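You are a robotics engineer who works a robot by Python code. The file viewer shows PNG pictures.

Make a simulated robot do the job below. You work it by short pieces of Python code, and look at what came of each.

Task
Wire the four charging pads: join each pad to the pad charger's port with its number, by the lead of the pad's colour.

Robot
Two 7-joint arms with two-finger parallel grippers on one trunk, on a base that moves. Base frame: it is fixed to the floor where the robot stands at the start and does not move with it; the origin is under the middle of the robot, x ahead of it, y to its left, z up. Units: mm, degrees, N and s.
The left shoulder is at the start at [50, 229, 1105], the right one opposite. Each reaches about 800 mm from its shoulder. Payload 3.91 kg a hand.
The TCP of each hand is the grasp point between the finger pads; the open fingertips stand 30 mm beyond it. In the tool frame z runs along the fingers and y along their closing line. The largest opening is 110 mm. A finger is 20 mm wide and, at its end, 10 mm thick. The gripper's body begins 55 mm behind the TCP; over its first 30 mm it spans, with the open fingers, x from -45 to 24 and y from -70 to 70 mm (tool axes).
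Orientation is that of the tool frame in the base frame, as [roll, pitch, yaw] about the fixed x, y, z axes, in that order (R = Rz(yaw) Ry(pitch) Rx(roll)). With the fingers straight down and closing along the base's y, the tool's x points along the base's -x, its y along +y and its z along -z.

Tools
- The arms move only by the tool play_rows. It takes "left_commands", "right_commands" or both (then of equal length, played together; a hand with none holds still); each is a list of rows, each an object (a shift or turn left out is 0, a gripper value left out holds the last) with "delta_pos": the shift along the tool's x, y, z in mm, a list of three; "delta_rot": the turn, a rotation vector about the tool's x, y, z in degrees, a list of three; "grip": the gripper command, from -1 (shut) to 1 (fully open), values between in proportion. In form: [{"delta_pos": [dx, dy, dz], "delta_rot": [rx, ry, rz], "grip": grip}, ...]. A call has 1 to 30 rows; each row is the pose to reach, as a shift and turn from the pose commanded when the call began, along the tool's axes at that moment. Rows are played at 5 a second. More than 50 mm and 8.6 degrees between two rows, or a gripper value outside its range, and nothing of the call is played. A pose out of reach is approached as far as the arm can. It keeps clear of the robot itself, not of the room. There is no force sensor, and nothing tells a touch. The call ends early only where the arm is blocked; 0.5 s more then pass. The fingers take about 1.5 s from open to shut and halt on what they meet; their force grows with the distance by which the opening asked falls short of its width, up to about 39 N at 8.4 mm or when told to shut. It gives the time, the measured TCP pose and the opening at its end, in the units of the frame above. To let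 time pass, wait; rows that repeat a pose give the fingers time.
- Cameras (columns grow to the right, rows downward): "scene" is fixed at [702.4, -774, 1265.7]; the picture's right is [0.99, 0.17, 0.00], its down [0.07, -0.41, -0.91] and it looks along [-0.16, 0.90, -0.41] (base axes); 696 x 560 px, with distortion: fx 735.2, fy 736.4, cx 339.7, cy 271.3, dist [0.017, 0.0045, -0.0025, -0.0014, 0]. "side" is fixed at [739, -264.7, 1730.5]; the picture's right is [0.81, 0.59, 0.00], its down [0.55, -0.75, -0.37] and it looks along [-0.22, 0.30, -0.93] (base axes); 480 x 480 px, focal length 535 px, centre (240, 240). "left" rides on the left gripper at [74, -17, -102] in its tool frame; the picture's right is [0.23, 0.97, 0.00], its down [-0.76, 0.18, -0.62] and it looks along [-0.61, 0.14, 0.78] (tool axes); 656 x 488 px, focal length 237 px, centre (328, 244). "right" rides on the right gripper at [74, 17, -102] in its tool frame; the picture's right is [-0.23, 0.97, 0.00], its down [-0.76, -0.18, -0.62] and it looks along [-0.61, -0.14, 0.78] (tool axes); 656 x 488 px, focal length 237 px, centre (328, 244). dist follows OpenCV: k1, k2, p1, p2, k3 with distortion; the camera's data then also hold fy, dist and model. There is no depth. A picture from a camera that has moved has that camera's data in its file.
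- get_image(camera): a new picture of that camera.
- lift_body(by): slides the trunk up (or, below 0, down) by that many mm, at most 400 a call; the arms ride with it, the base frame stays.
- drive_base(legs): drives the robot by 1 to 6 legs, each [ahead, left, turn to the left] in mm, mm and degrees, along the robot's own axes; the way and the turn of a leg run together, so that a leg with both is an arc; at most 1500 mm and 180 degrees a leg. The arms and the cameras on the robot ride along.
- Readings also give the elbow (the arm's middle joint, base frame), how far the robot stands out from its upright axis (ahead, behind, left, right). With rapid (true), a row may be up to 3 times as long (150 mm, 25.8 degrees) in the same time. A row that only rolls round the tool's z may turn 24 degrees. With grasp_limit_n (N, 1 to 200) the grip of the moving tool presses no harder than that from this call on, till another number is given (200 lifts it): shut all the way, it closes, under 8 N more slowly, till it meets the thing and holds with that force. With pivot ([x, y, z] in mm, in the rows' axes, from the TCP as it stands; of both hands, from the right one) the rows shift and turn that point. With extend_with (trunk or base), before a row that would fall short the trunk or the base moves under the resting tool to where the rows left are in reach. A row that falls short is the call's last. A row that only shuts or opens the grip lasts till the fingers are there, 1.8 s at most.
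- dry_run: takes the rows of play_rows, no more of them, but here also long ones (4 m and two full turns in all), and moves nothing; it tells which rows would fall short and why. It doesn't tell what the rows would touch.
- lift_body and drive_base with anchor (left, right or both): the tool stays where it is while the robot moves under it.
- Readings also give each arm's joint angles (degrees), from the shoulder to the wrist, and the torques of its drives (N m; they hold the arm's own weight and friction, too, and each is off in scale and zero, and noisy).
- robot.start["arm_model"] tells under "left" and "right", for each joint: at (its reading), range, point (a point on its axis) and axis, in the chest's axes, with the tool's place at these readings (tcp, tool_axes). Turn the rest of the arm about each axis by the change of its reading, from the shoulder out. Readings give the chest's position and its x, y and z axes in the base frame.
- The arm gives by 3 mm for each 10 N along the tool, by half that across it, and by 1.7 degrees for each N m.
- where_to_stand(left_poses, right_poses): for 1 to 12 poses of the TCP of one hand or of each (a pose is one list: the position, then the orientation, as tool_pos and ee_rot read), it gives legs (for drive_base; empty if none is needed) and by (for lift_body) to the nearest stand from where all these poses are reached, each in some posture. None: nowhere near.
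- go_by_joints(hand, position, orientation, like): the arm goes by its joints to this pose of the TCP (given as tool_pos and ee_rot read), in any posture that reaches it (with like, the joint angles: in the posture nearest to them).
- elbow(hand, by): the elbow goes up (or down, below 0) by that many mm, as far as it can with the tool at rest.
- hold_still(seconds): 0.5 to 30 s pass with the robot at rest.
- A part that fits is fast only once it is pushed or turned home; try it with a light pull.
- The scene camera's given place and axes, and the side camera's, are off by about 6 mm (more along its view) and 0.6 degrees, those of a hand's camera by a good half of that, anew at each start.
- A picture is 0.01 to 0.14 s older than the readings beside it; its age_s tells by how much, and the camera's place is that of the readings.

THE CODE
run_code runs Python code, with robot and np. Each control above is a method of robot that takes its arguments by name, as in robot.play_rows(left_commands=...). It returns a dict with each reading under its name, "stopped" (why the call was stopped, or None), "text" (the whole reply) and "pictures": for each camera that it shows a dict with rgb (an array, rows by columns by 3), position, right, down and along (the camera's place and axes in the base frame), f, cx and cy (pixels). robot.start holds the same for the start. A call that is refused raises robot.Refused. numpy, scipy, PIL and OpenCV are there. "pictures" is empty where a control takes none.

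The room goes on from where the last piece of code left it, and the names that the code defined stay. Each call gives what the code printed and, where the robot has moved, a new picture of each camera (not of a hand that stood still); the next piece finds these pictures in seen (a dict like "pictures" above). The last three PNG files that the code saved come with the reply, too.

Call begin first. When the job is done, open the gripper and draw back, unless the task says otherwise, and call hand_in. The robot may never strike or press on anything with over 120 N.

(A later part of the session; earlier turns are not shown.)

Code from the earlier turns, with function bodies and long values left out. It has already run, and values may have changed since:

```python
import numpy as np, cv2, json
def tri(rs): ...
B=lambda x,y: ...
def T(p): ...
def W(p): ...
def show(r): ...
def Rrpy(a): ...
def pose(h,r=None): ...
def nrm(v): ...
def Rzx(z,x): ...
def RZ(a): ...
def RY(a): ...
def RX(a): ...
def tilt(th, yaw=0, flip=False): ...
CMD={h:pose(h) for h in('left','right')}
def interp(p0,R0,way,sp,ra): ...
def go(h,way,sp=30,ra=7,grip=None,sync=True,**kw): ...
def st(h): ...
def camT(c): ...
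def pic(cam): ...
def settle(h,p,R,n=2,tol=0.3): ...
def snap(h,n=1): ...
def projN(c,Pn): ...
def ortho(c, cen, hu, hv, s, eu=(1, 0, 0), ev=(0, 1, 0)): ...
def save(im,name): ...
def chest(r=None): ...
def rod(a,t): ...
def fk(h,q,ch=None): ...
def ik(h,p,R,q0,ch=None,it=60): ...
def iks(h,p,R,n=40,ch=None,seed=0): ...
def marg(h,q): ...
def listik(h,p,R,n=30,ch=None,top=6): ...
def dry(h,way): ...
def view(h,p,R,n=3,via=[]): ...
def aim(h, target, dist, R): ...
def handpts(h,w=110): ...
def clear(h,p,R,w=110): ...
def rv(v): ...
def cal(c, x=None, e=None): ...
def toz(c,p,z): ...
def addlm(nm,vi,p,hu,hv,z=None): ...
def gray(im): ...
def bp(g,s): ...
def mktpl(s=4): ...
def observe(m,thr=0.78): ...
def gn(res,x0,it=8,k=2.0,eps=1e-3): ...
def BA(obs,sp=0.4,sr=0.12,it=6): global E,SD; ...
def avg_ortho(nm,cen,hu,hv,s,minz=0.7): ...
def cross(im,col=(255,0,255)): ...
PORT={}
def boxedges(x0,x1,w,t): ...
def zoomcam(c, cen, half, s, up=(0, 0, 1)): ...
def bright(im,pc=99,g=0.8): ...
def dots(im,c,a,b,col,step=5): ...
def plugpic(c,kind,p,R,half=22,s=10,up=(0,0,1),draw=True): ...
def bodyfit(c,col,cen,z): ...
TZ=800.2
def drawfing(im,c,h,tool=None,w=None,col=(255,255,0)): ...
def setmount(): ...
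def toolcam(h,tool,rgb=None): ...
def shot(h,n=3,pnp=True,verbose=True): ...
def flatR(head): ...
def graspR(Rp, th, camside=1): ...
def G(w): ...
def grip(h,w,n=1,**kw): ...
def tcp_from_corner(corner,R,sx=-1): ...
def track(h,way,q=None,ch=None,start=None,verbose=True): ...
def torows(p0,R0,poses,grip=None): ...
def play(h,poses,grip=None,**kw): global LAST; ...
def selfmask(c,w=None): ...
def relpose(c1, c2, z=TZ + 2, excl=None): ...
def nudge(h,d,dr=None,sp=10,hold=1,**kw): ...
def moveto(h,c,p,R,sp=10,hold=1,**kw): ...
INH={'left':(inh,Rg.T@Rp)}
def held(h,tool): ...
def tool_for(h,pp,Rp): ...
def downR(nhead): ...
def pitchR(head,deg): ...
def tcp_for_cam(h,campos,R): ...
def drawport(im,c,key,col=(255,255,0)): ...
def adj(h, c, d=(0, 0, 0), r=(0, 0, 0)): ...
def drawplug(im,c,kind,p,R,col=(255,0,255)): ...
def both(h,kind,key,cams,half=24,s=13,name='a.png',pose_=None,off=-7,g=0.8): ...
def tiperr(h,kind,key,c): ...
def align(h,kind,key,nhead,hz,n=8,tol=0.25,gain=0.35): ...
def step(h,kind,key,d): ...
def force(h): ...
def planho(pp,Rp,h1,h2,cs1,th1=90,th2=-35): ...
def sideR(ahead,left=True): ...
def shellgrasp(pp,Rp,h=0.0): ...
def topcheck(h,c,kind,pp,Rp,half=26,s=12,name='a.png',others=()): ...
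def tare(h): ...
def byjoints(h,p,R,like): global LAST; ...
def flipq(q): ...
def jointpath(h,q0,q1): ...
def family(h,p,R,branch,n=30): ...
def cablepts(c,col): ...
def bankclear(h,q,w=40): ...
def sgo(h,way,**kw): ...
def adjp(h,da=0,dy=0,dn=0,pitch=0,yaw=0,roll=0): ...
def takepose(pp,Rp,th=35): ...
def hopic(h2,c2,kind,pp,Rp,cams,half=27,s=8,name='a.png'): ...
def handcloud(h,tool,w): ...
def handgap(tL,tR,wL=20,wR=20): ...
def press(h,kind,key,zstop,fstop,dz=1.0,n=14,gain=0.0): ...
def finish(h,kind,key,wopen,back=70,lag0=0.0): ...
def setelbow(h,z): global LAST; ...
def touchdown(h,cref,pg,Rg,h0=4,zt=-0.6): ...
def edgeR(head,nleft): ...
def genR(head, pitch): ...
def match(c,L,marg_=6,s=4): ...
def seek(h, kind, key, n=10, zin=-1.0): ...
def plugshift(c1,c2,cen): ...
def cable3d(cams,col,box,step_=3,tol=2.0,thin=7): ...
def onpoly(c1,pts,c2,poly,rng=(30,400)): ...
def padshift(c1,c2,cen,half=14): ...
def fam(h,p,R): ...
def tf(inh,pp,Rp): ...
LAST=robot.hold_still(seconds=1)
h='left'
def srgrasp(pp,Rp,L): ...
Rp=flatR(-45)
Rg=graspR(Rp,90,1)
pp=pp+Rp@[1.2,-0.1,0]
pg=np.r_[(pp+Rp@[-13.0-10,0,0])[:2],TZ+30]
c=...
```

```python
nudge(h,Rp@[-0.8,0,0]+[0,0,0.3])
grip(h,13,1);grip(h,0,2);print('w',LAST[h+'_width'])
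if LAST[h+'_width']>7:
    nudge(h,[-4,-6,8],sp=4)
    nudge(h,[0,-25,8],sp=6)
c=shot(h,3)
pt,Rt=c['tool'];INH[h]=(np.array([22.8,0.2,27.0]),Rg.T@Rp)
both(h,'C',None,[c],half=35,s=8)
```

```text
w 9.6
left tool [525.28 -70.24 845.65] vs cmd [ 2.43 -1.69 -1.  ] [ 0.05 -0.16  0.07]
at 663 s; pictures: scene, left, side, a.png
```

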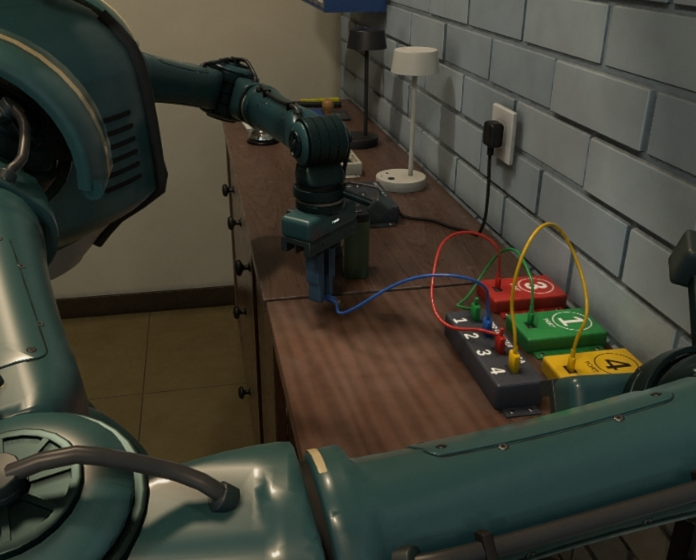

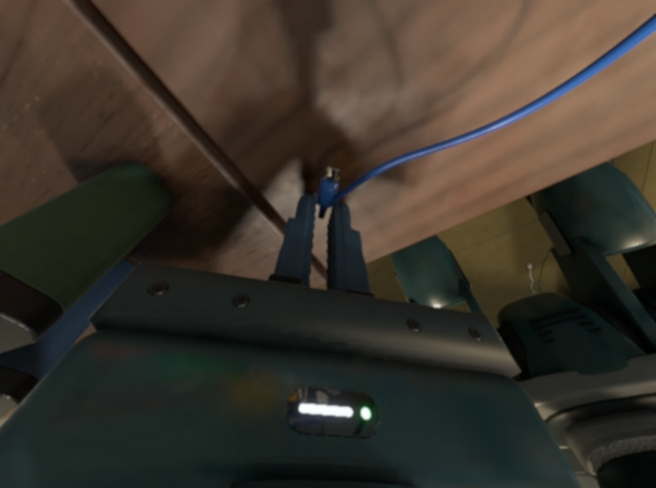

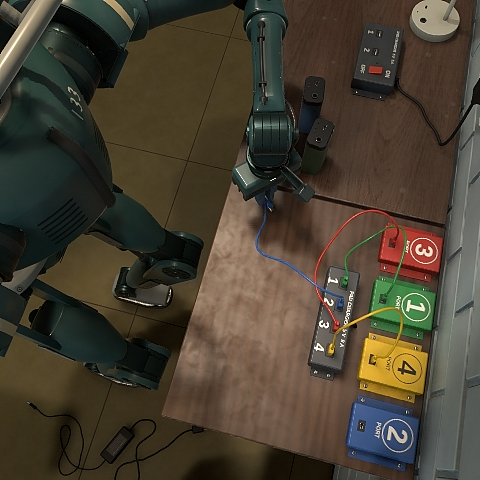

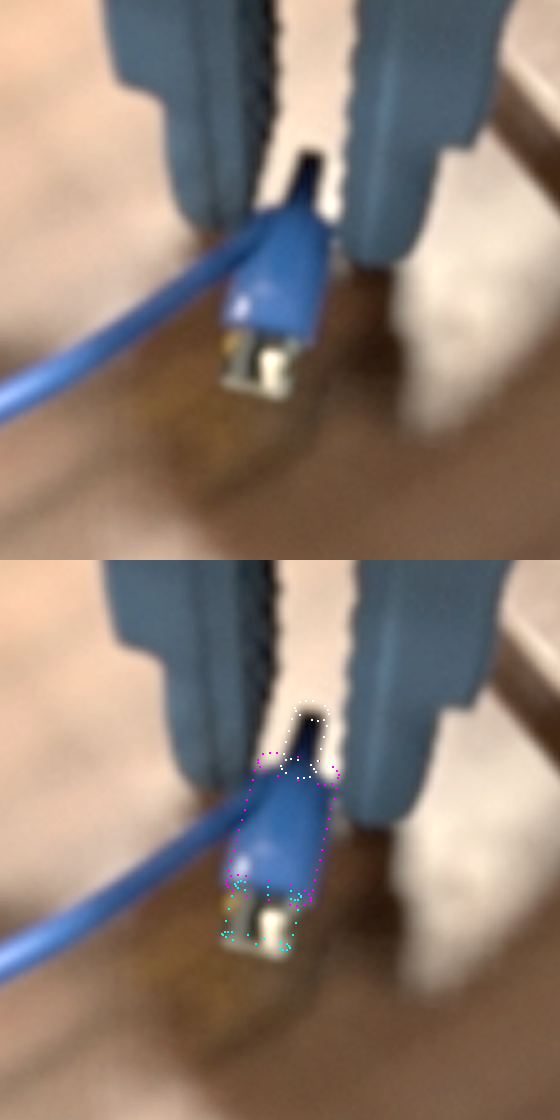

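```python
def arcp(ang,r,z,H):
    j=PORT['2'][:2]+r*np.array([np.cos(np.radians(ang)),np.sin(np.radians(ang))])
    R=flatR(H);return tool_for('left',np.r_[j,z]+R@[17.5,0,0],R)
way=[arcp(145,255,835,-25),arcp(165,250,850,5),arcp(185,250,855,35)]
way2=[arcp(203,245,850,60),arcp(220,235,835,82)]
q,m=track(h,way+way2)
if m>4:
    sgo(h,way,sp=12,ra=5);st(h)
```

```text
[  67.   47.  -83.  132.   72.  -93. -120.] e 0.0 elbow [ 438.  203. 1041.]
   [  66.   27.  -81.  131.   72. -102.  -74.] e 0.0 elbow [ 487.  116. 1013.]
   [  64.    9.  -80.  119.   69. -107.  -39.] e 0.0 elbow [505.  17. 993.]
   [  63.   -5.  -79.  101.   65. -107.  -20.] e 0.0 elbow [501. -54. 990.]
   [  63.  -14.  -77.   80.   60. -103.  -10.] e 0.0 elbow [ 490. -105.  996.]
  worst (8.213769673671706, array([  63.,    2.,  -80.,  110.,   67., -107.,  -30.]))
left p [ 445.82 -267.42  886.7 ] err [ 0.72 -0.21  4.7 ] rot err [-0.09  0.3   0.2 ] w 9.6 q [71.9, 9.6, -85.7, 118.9, 75.1, -99.2, -36.9] elb [ 521.28   18.69 1030.6 ]
at 668 s; pictures: scene, left, side
```

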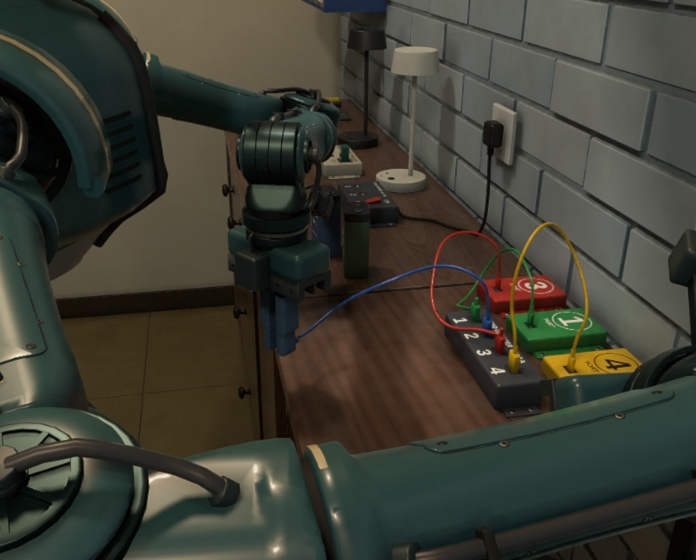

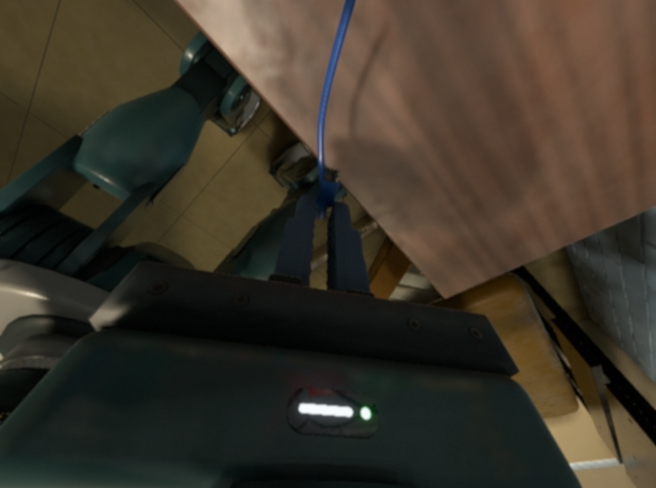

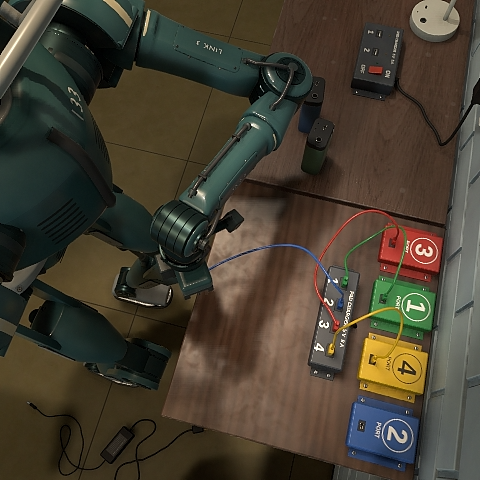

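```python
way2=[arcp(203,245,845,60),arcp(221,238,820,80)]
sgo(h,way2,sp=12,ra=5);st(h)
LAST=robot.hold_still(seconds=0.5)
c=shot(h,3);cS=shot('scene',2)
both(h,'C',None,[c,cS],half=45,s=6)
print(held(h,c['tool']))
```

```text
left p [ 516.76 -402.74  845.6 ] err [-1.1   1.14 -1.4 ] rot err [-0.2   0.03  0.  ] w 9.6 q [67.9, -13.6, -85.0, 78.3, 66.7, -95.1, -9.6] elb [ 499.82 -104.43 1015.  ]
left tool [ 516.99 -403.3   845.71] vs cmd [-0.87  0.58 -1.29] [-0.27  0.03 -0.11]
(array([ 521.18, -381.01,  818.61]), array([[ 0.18, -0.98,  0.  ],
       [ 0.98,  0.18,  0.  ],
       [-0.  , -0.  ,  1.  ]]))
at 672 s; pictures: scene, left, side, a.png
```

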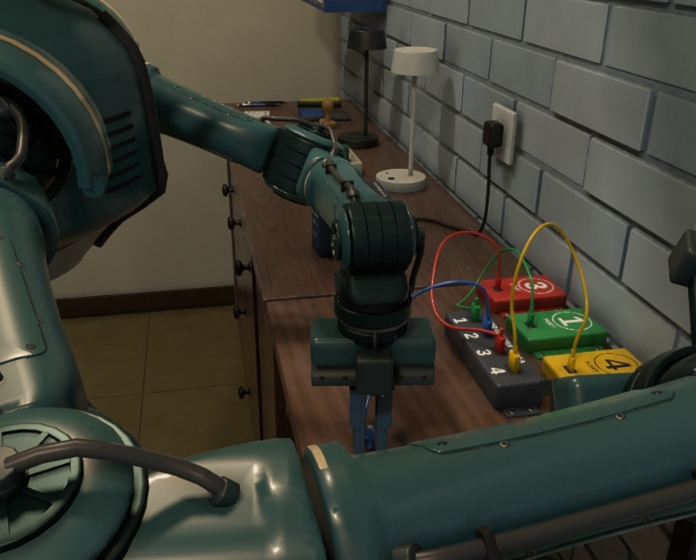

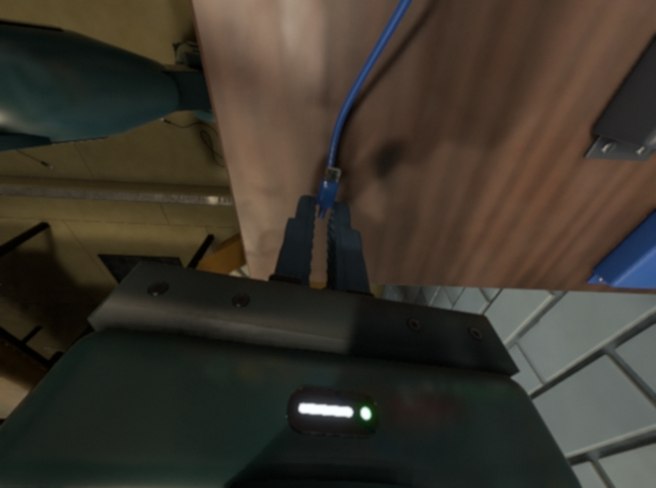

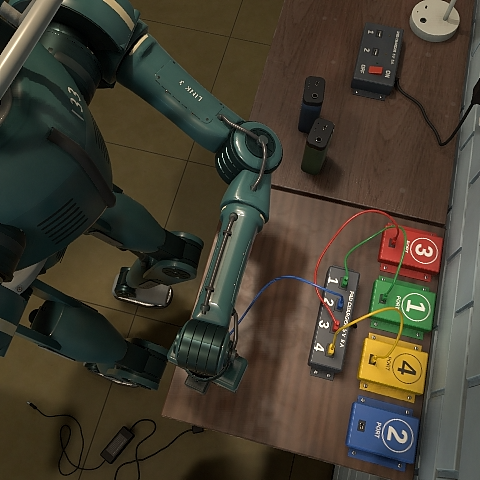

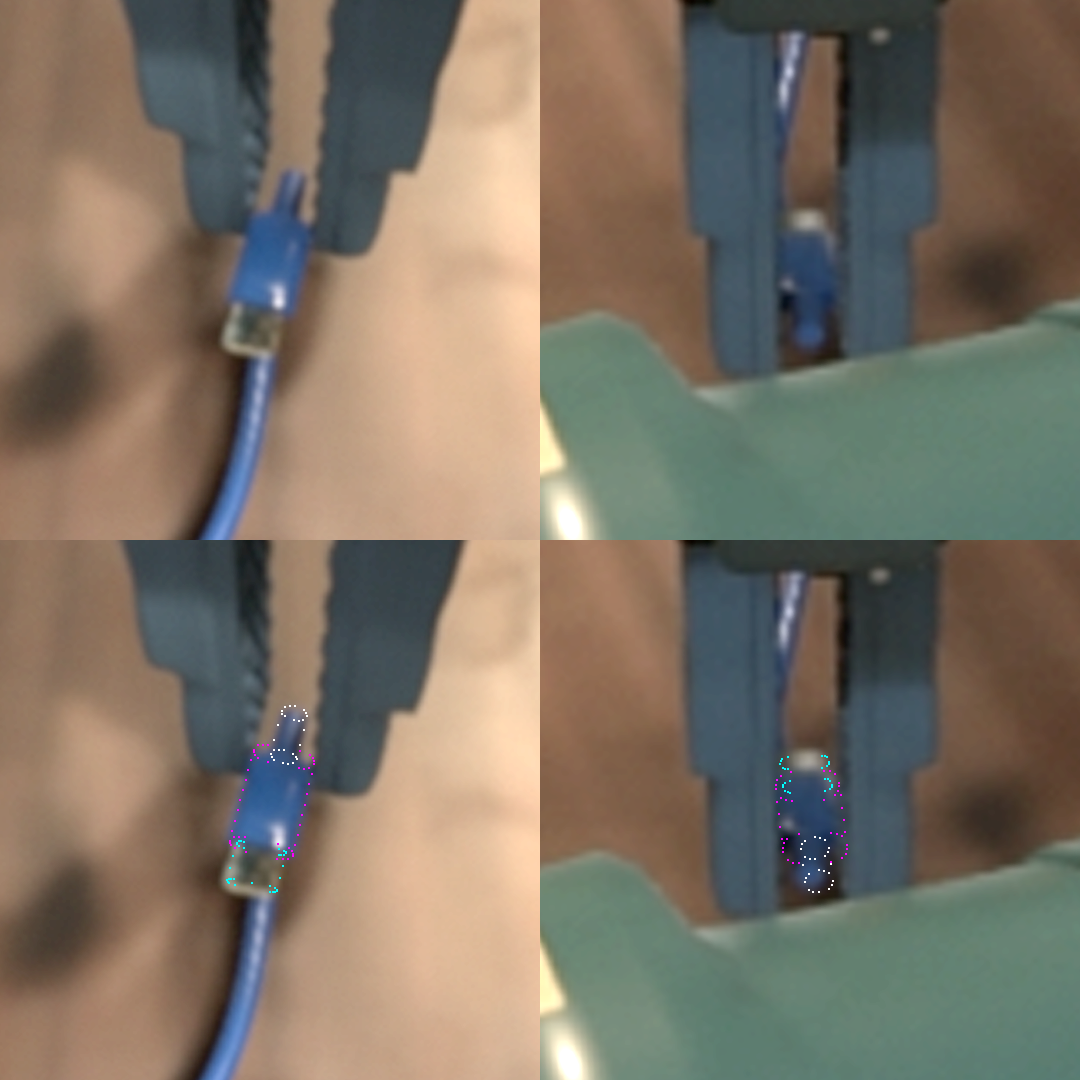

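```python
w1=arcp(222,232,822,108);w2=arcp(222,232,809,108)
q,m=track(h,[w1,w2])
sgo(h,[w1,w2],sp=6,ra=4);st(h)
tare(h)
for i in range(9):
    c=shot(h,2,verbose=False);z=c['tool'][0][2]-TZ-30;F=force(h);print(round(z,2),F.round(1),c['nlm'])
    if F[2]>2.0 or z<0.3: break
    nudge(h,[0,0,-1.0])
both(h,'C',None,[c],half=45,s=6)
```

```text
[ 66. -14. -82.  76.  64. -97.  16.] e 0.0 elbow [ 497. -105. 1010.]
   [ 65. -14. -83.  75.  63. -96.  15.] e 0.0 elbow [ 494. -105. 1004.]
  worst (8.735548552007486, array([ 66., -14., -82.,  76.,  64., -97.,  16.]))
left p [ 527.52 -404.85  836.5 ] err [-0.11 -1.96  0.5 ] rot err [ 0.06  0.13 -0.1 ] w 9.6 q [64.7, -14.4, -82.4, 74.9, 62.6, -96.2, 14.5] elb [ 493.09 -106.87 1002.9 ]
5.25 [-0. -0. -0.] 2
4.1 [ 0.1 -0.3 -1.5] 2
2.85 [ 0.1 -0.2 -0.5] 2
2.86 [ 0.3 -0.2 -0.8] 0
0.65 [ 0.   0.2 -0.3] 2
0.58 [ 0.3 -0.3 -0.9] 2
-0.38 [ 0.   0.1 -0.4] 2
at 677 s; pictures: scene, left, side, a.png
```

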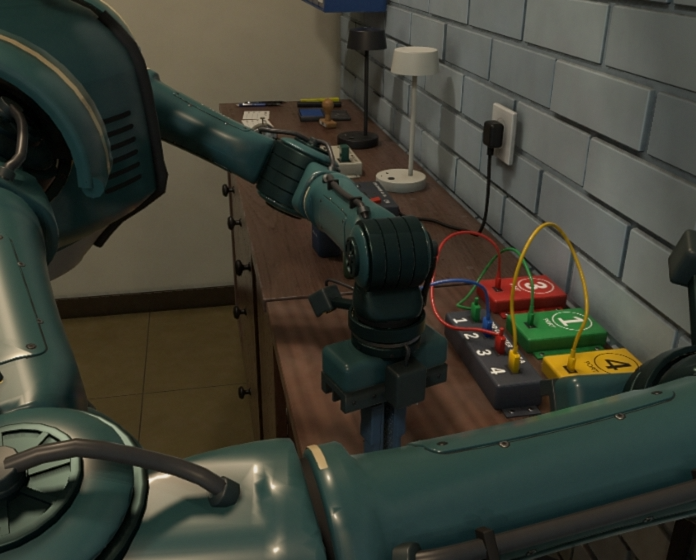

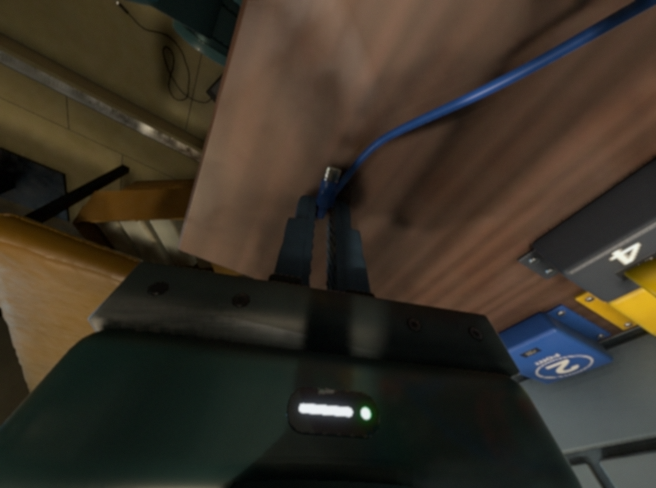

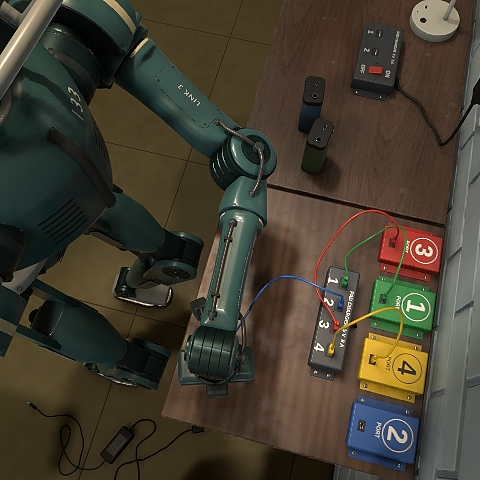

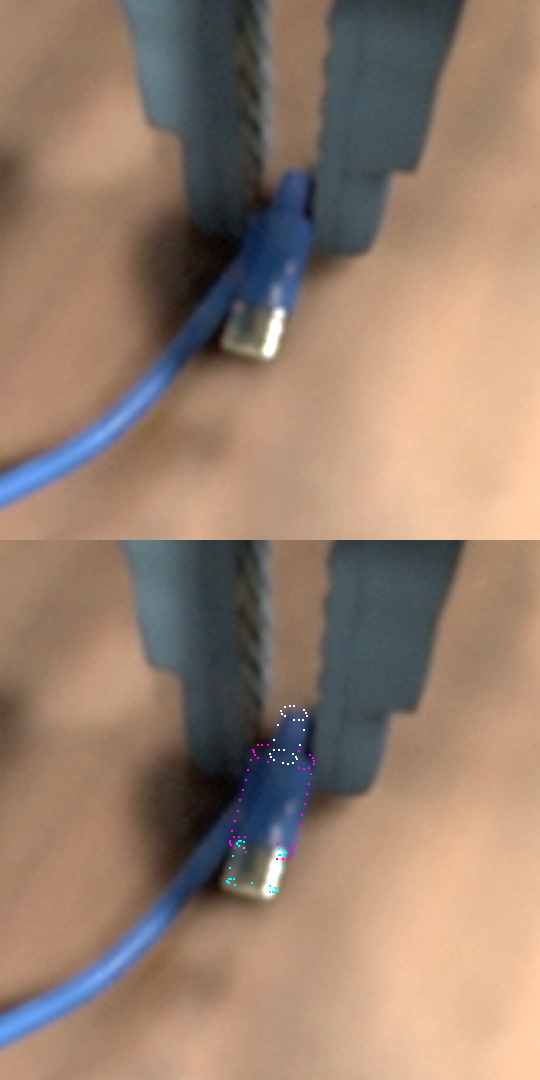

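```python
ppk,Rpk=held(h,c['tool']);ppk[2]=TZ+3
grip(h,17,2)
nudge(h,[0,0,25],sp=6)
LAST=robot.hold_still(seconds=0.5)
c=shot(h,3)
topcheck(h,c,'C',ppk,Rpk,half=35,s=9);print(ppk)
```

```text
left pnp n 2 med px 0.01 corr [-0.74 -0.31 -0.68 -0.03  0.04 -0.05] sd [0.34 0.15 0.33]
left tool [ 527.39 -404.43  854.57] vs cmd [-0.25 -1.54 -0.43] [-0.1   0.05 -0.15]
[ 521.72 -383.21  803.2 ]
at 680 s; pictures: scene, left, side, a.png
```

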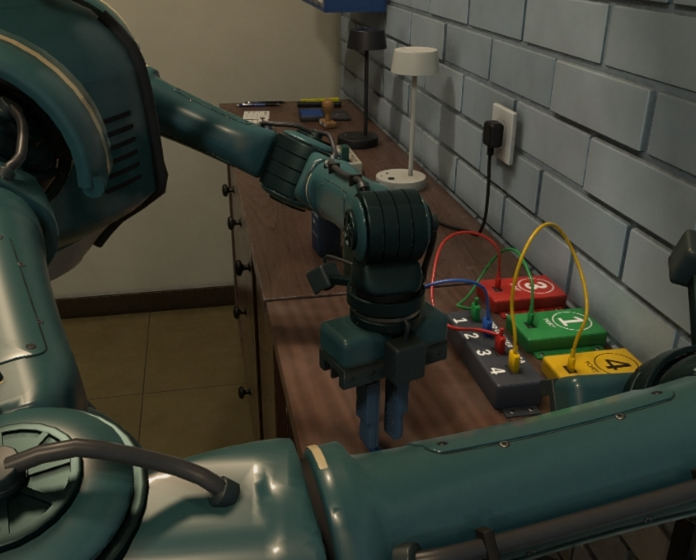

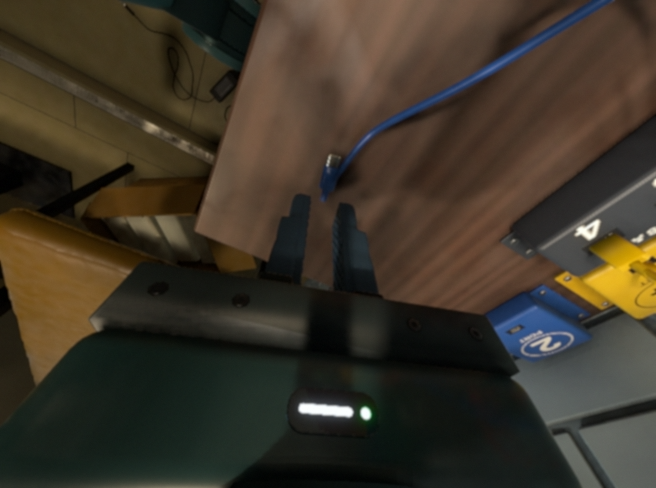

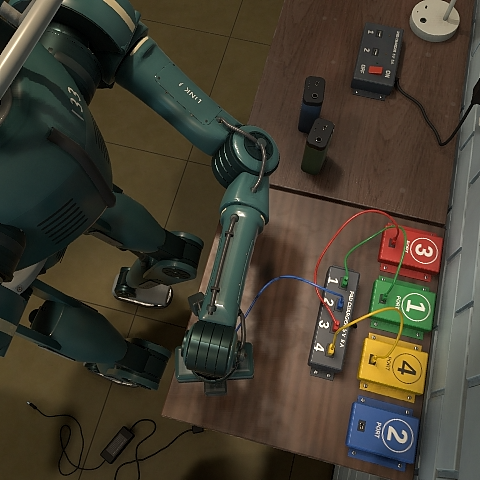

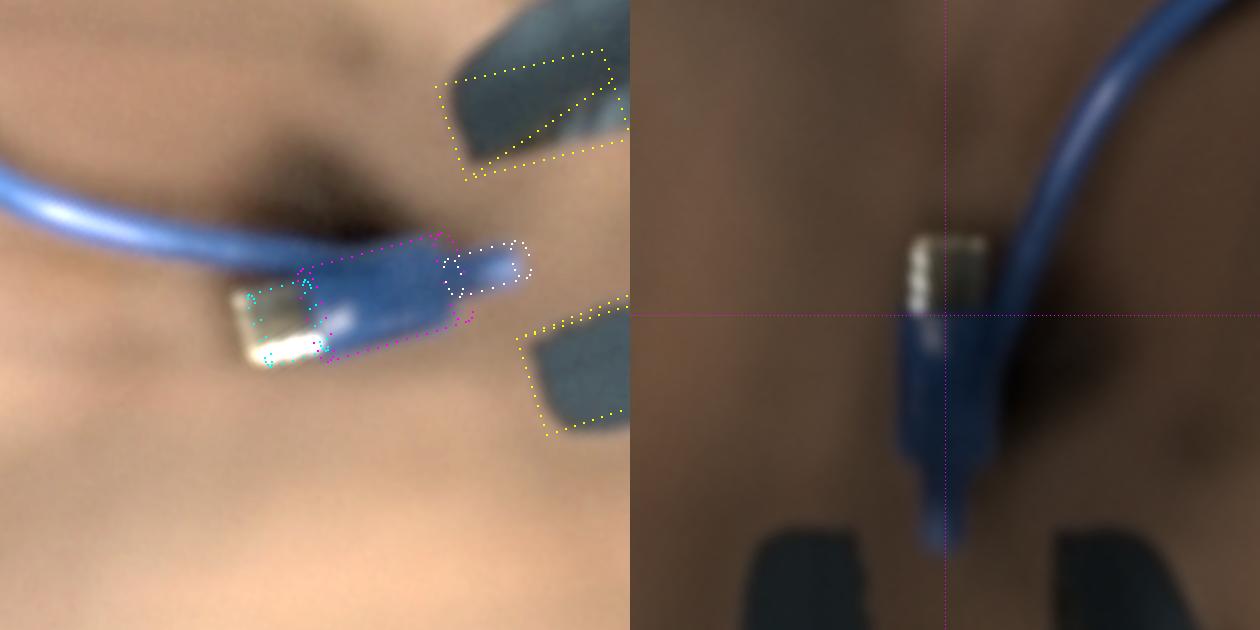

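```python
p0,R0=pose('left')
way=[(p0+[0,0,110],R0),((520,-200,1030),tilt(15,-75,False))]
q,m=track('left',way)
if m>3: sgo('left',way,sp=20);st('left')
h='right'
pp=ppk+Rpk@[1.0,-0.2,0];Rp=flatR(107)
Rg=graspR(Rp,35);pg=tcp_from_corner(pp+Rp@[-12.6,0,-3],Rg)
way=[((560,-480,900),Rg),(pg+[0,0,22],Rg)]
q,m=track(h,way+[(pg,Rg)]);print(clear(h,pg,Rg,26),[round(handgap(pose('left'),w)) for w in way])
if m>4:
    sgo(h,way,sp=20,grip=G(22));st(h)
    c=shot(h,3);cref=c
    topcheck(h,c,'C',pp,Rp,half=30,s=10)
```

```text
[  76.  -17.  -71.   78.   71. -109.   18.] e 0.0 elbow [ 509. -119. 1062.]
   [  69.   21.  -50.  123.   84. -113.   17.] e 0.0 elbow [ 506.   87. 1032.]
  worst (1.9260104177938473, array([  70.,   16.,  -54.,  119.,   81., -113.,   19.]))
   [ 42.  65. -50.  97. 126. -82.  93.] e 0.0 elbow [ 327. -740. 1027.]
   [ 37.  60. -55. 105. 119. -70.  97.] e 0.0 elbow [ 329. -727.  999.]
   [ 35.  59. -56. 102. 118. -69.  94.] e 0.0 elbow [ 329. -723.  991.]
  worst (30.545421215549865, array([ 47.,  72., -44.,  86., 133., -84.,  97.]))
wall 246, low(body) z 820, low(tips) z 800 [22, -20]
right p [ 540.52 -428.95  854.6 ] err [  9.73 -16.69   7.  ] rot err [-0.44 -0.62 -0.55] w 22.2 q [36.5, 61.0, -51.8, 103.1, 119.2, -72.0, 96.0] elb [ 325.68 -731.27 1004.  ]
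right pnp n 2 med px 0.04 corr [-0.77  0.47  0.31  0.14 -0.01 -0.01] sd [0.26 0.28 0.34]
right tool [ 539.92 -428.69  855.38] vs cmd [  9.13 -16.43   7.78] [-0.29 -0.67 -0.63]
at 683 s; pictures: scene, right, left, side, a.png
```

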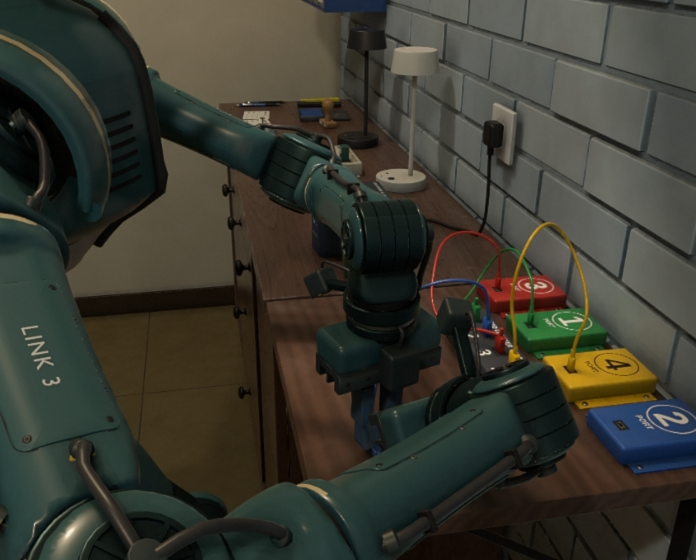

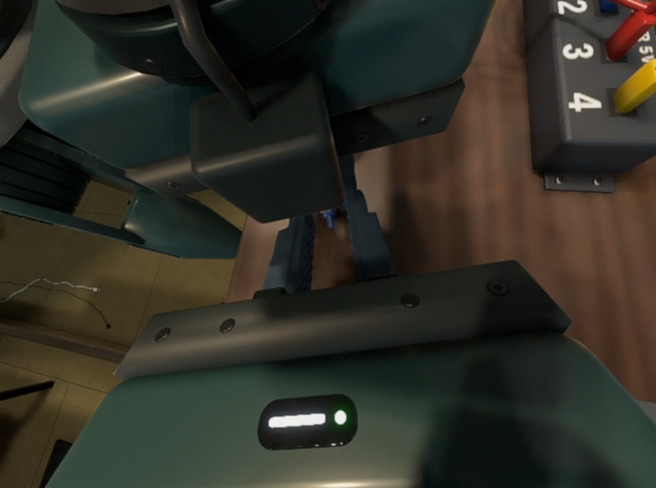

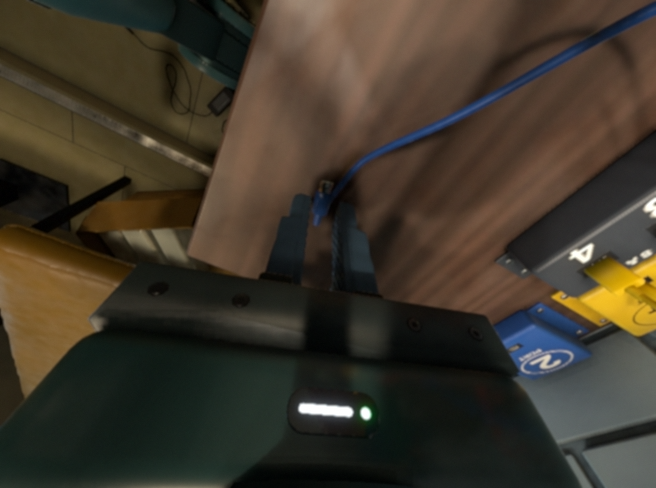

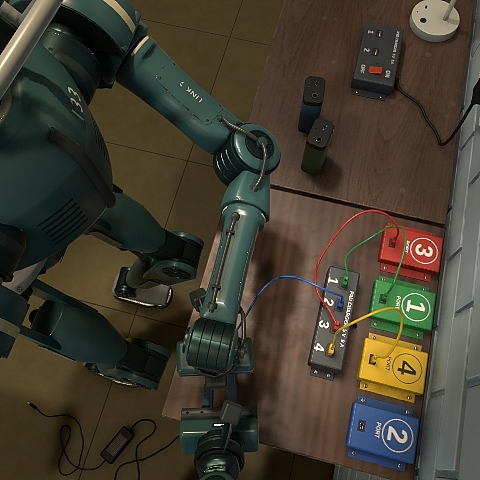

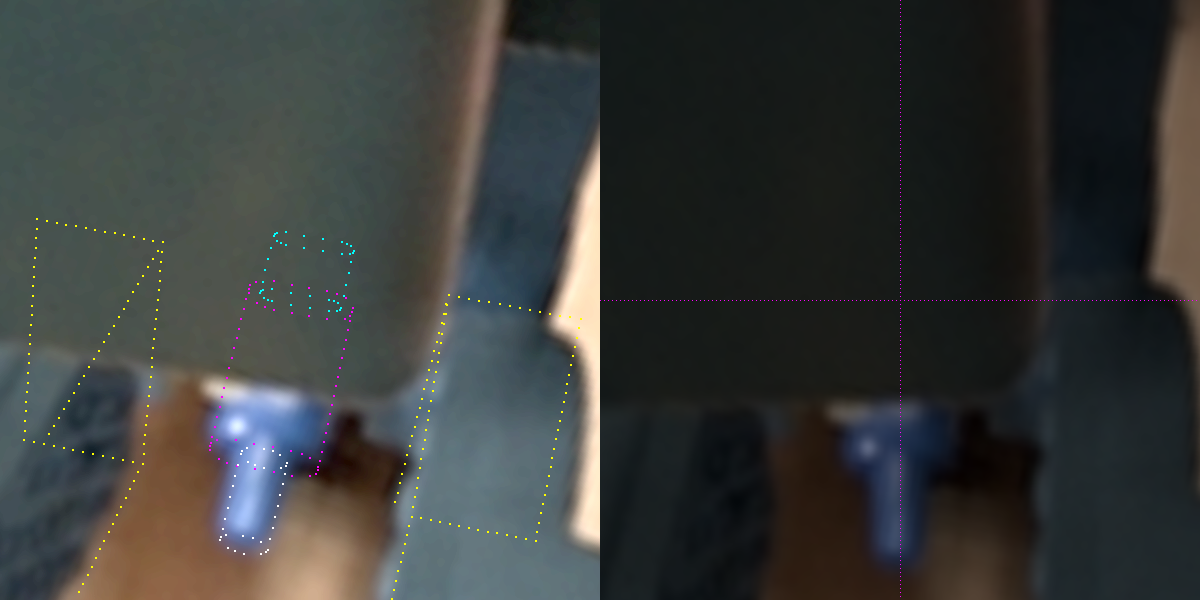

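```python
print(LAST['stopped']);st('left');st('right')
print('left force est',force('left').round(1))
p1,R1=pose('right')
go('right',[(p1+[14,-32,22],Rg),(np.array([575,-510,915.]),Rg)],sp=12)
st('right');st('left')
print(handgap(pose('left'),pose('right')))
```

```text
None
left p [ 525.66 -391.06  842.9 ] err [ -1.97  11.83 -12.1 ] rot err [ 1.97  0.42 -0.4 ] w 16.6 q [65.3, -13.0, -81.9, 77.6, 63.6, -99.2, 15.3] elb [ 493.58 -100.31 1004.  ]
right p [ 540.52 -428.95  854.6 ] err [  9.73 -16.69   7.  ] rot err [-0.44 -0.62 -0.55] w 22.2 q [36.5, 61.0, -51.8, 103.1, 119.2, -72.0, 96.0] elb [ 325.68 -731.27 1004.  ]
left force est [-11.7  29.4 -18.5]
right p [ 564.46 -494.13  907.7 ] err [-10.54  15.87  -7.3 ] rot err [-0.04  0.47  0.46] w 22.2 q [42.3, 64.2, -47.5, 94.7, 126.1, -85.7, 93.0] elb [ 329.58 -742.   1024.3 ]
left p [ 527.88 -403.38  855.3 ] err [ 0.24 -0.49  0.3 ] rot err [0.1  0.03 0.1 ] w 16.7 q [66.2, -14.5, -80.7, 76.2, 63.7, -98.6, 15.3] elb [ 495.53 -107.49 1006.7 ]
26.61535169640505
at 685 s; pictures: scene, right, left, side
```

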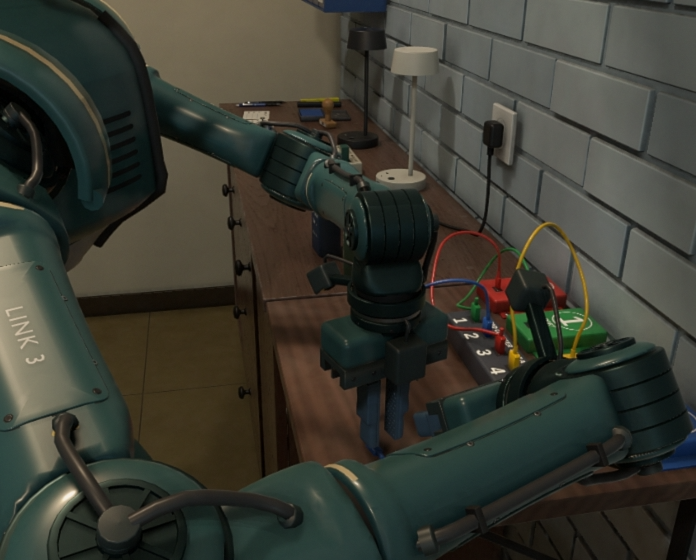

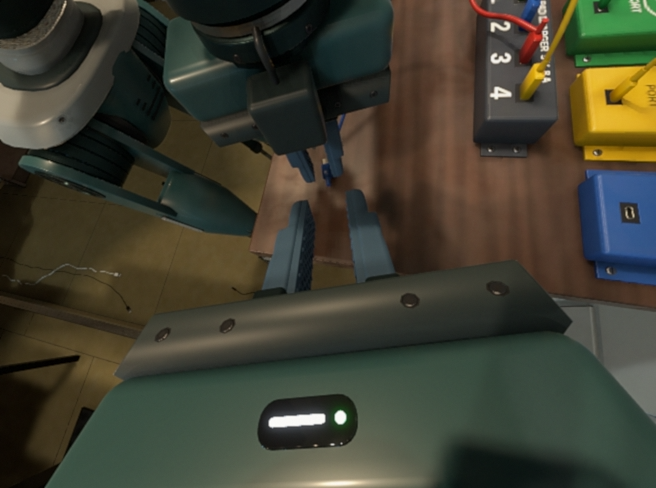

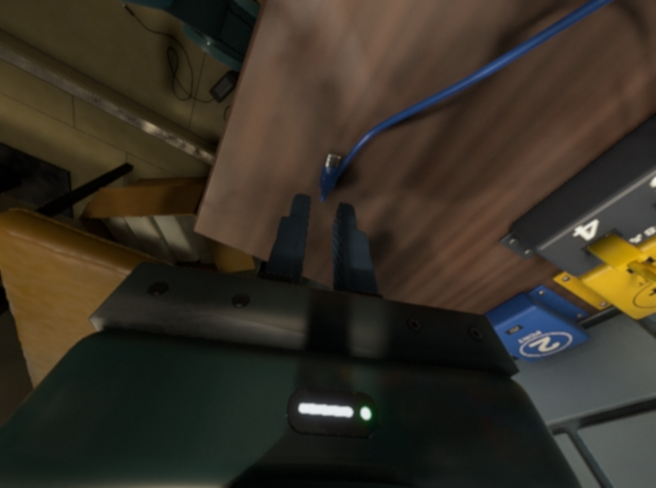

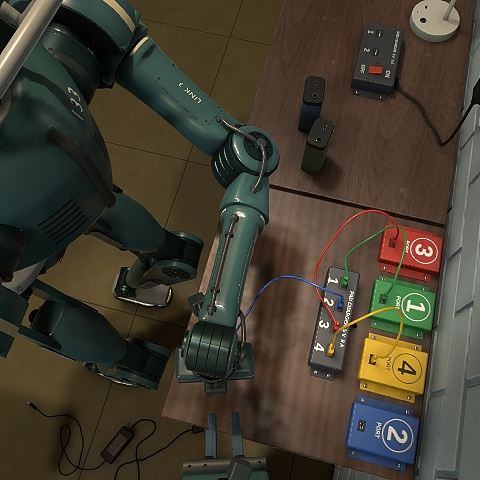

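```python
CMD['right']=pose('right')
_sgo_b=sgo
def sgo(h,way,mingap=15,**kw):
    if isinstance(way,tuple): way=[way]
    o='left' if h=='right' else 'right';po=pose(o)
    g=min((handgap((p,R),po) if h=='left' else handgap(po,(p,R))) for p,R in interp(*pose(h),way,20,8))
    if g<mingap: raise RuntimeError('NOT MOVED: hand gap %.0f'%g)
    return _sgo_b(h,way,**kw)
p0,R0=pose('left')
way=[(p0+[0,15,70],R0),((535,-300,1000),tilt(25,-75)),((545,-180,1020),tilt(40,-75))]
q,m=track('left',way);print(m)
assert m>4
print(sgo('left',way,sp=18) is not False);st('left')
print(handgap(pose('left'),(pg,Rg)))
```

```text
[  72.  -13.  -74.   82.   69. -106.   18.] e 0.0 elbow [ 510.  -99. 1038.]
   [ 67.  12. -59. 115.  70. -98.  16.] e 0.0 elbow [ 514.   36. 1018.]
   [ 54.  38. -40. 130.  81. -86.   2.] e 0.0 elbow [441. 171. 990.]
  worst (8.644032504756638, array([  72.,  -13.,  -74.,   82.,   69., -106.,   18.]))
8.644032504756638
True
left p [ 544.48 -180.62 1019.9 ] err [-0.52 -0.62 -0.1 ] rot err [ 0.25 -0.17 -0.01] w 16.7 q [61.2, 43.3, -48.7, 129.8, 83.8, -78.9, 3.1] elb [ 443.8  190.4 1022.1]
215.9813524759572
at 689 s; pictures: scene, left, side
```

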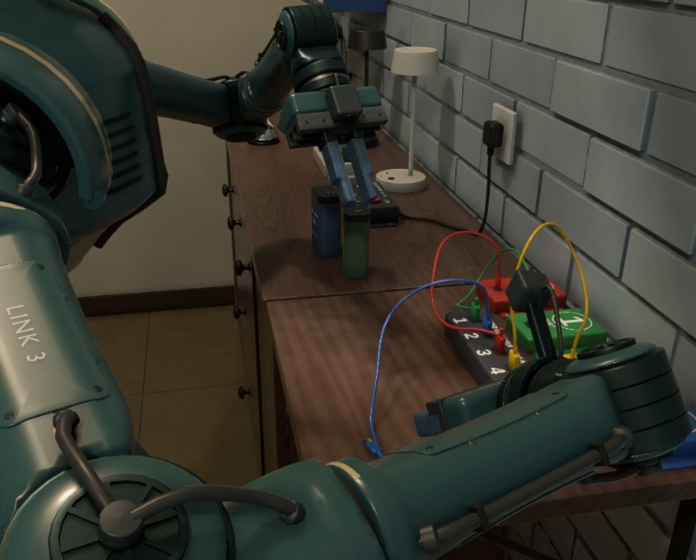

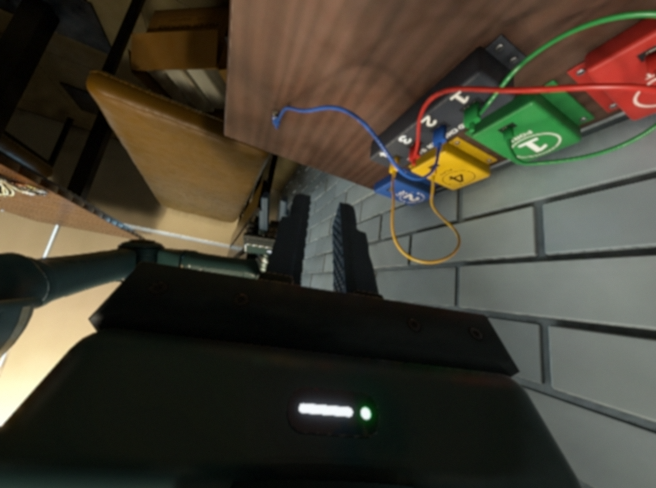

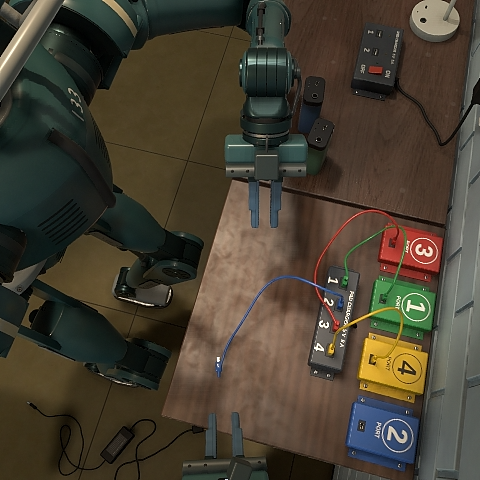

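```python
h='right'
sgo(h,[(pg+[0,0,22],Rg)],sp=12,grip=G(22));st(h)
c=shot(h,3);cref=c
topcheck(h,c,'C',pp,Rp,half=30,s=10)
```

```text
right p [ 531.21 -411.96  847.  ] err [ 0.42  0.3  -0.6 ] rot err [0.21 0.   0.22] w 22.2 q [36.4, 59.7, -53.6, 104.5, 118.5, -70.1, 96.9] elb [ 331.31 -725.3   996.1 ]
right pnp n 2 med px 0.02 corr [ 0.41  0.04  1.58  0.11 -0.04 -0.07] sd [0.27 0.25 0.35]
right tool [ 531.28 -411.63  848.26] vs cmd [0.49 0.63 0.66] [ 0.37 -0.01 -0.01]
at 692 s; pictures: scene, right, side, a.png
```

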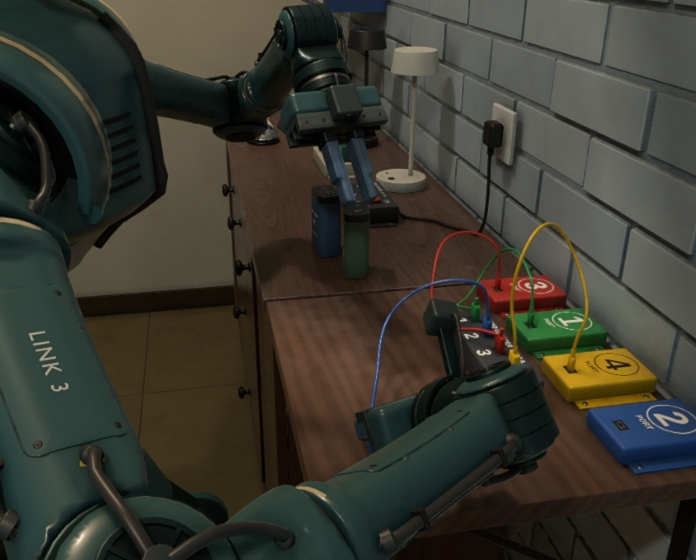

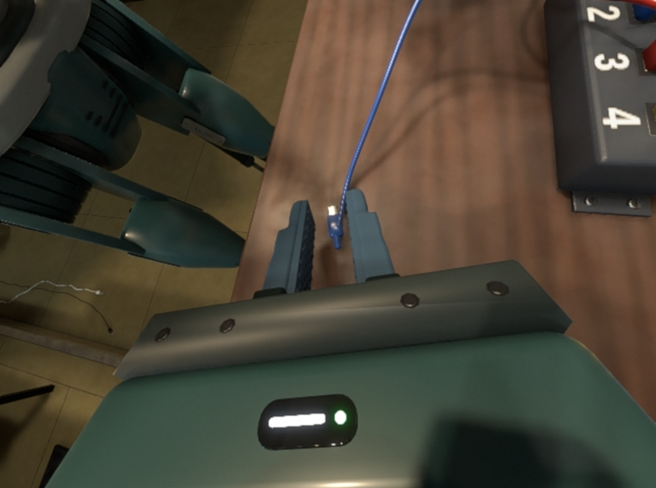

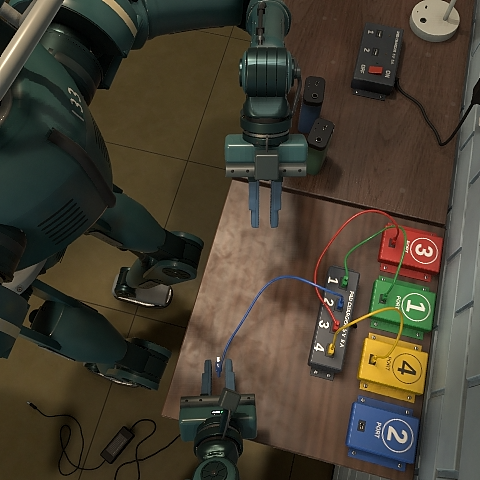

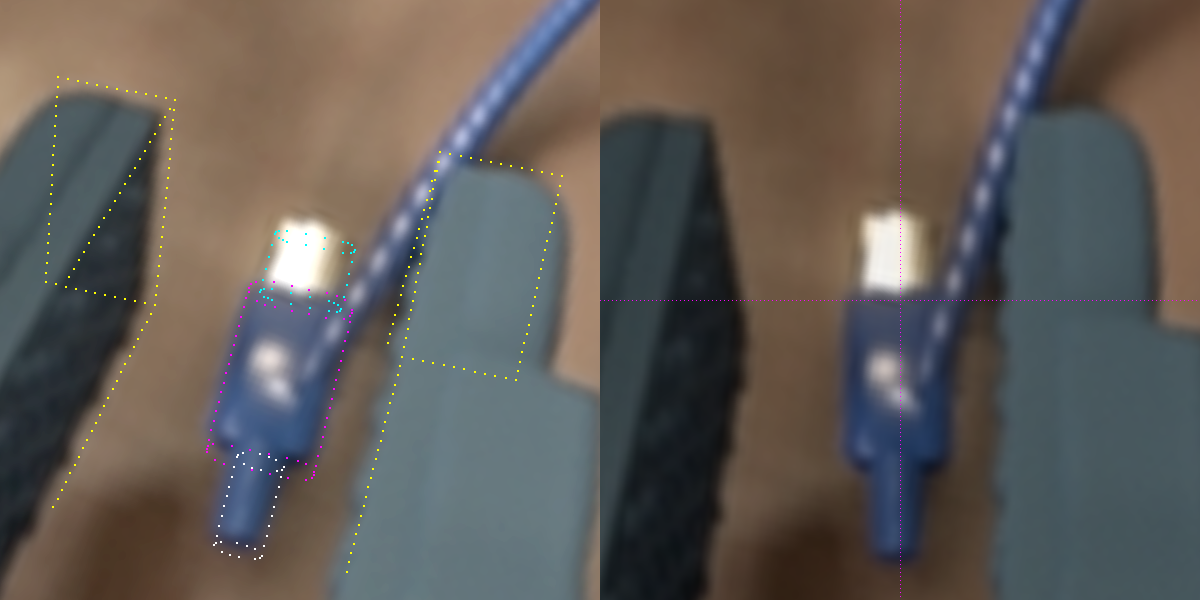

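```python
pp=pp+Rp@[0.6,0.3,0]
pg=tcp_from_corner(pp+Rp@[-12.6,0,-3],Rg)
moveto(h,c,pg+[0,0,10],Rg,sp=6)
c=relpose(cref,shot(h,2,verbose=False));print(c['tool'][0]-pg,c['n'])
nudge(h,np.r_[-0.5*(c['tool'][0]-pg)[:2],-6],sp=4)
tare(h)
for i in range(10):
    c0=shot(h,2,verbose=False);c=relpose(cref,c0);e=c['tool'][0]-pg;F=force(h);print(e,(c0['tool'][0]-pg),F.round(1),c['n'],c0['nlm'])
    if F[2]>2.2 or (c0['tool'][0]-pg)[2]<-2.0: break
    nudge(h,[-0.3*e[0],-0.3*e[1],-0.9])
topcheck(h,c,'C',pp,Rp,half=30,s=10)
```

```text
[-0.06  0.1  10.37] 16
[1.13 0.27 3.41] [ 2.42 -1.    3.07] [-0. -0. -0.] 15 0
[-0.23 -0.02  3.84] [-0.11 -0.71  3.54] [-0.1  0.3 -0.2] 15 0
[0.93 0.3  2.3 ] [1.37 0.46 2.24] [ 0.3  1.2 -1. ] 15 0
[-0.01  0.22  1.63] [-0.07 -0.57  1.26] [ 0.2  0.6 -0.5] 14 0
[-0.08  0.25  0.07] [ 0.96 -0.31 -0.52] [ 0.1 -0.2  1.3] 14 0
[-0.04  0.42 -0.04] [0.93 0.65 0.03] [-0.9  2.1  4. ] 14 0
at 696 s; pictures: scene, right, side, a.png
```

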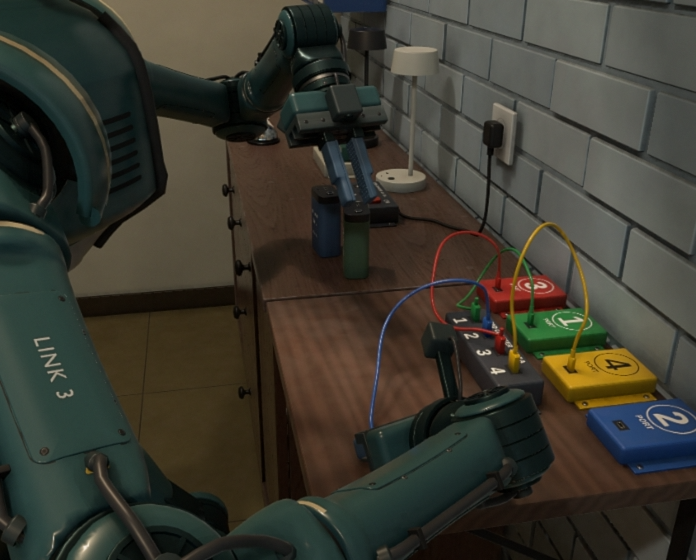

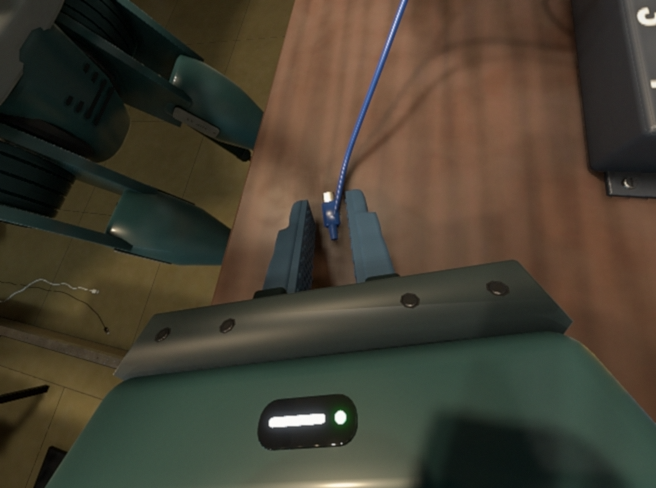

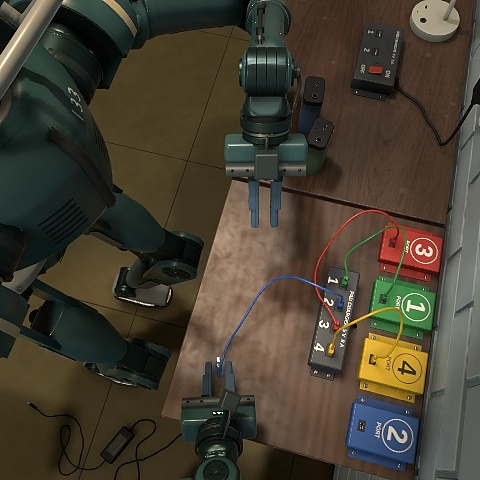

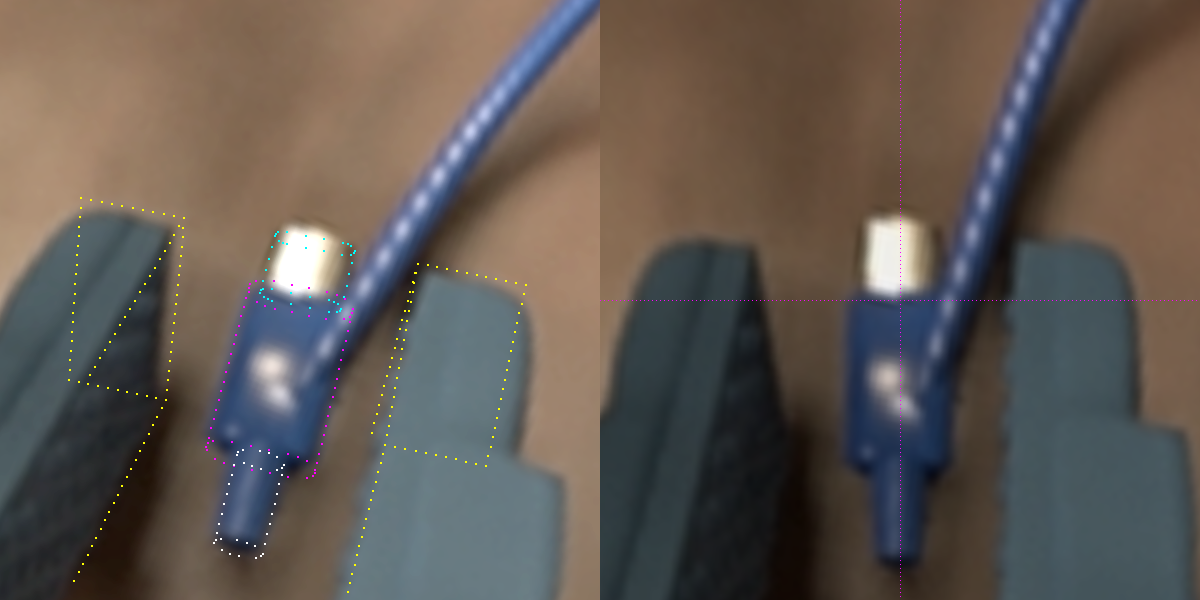

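```python
nudge(h,[0,0,1.1])
grip(h,15,1);grip(h,0,2);print('w',LAST[h+'_width'])
INH[h]=(np.array([0.3,0.25,38.0]),Rg.T@Rp)
if LAST[h+'_width']>8: nudge(h,[0,0,20],sp=5)
c=shot(h,3)
both(h,'C',None,[c],half=25,s=11)
```

```text
w 9.8
right pnp n 2 med px 0.04 corr [-0.91  0.45  0.21  0.15 -0.01 -0.01] sd [0.26 0.24 0.31]
right tool [ 529.68 -411.12  844.58] vs cmd [ 0.32  1.63 -0.96] [ 0.53  0.07 -0.3 ]
at 699 s; pictures: scene, right, side, a.png
```

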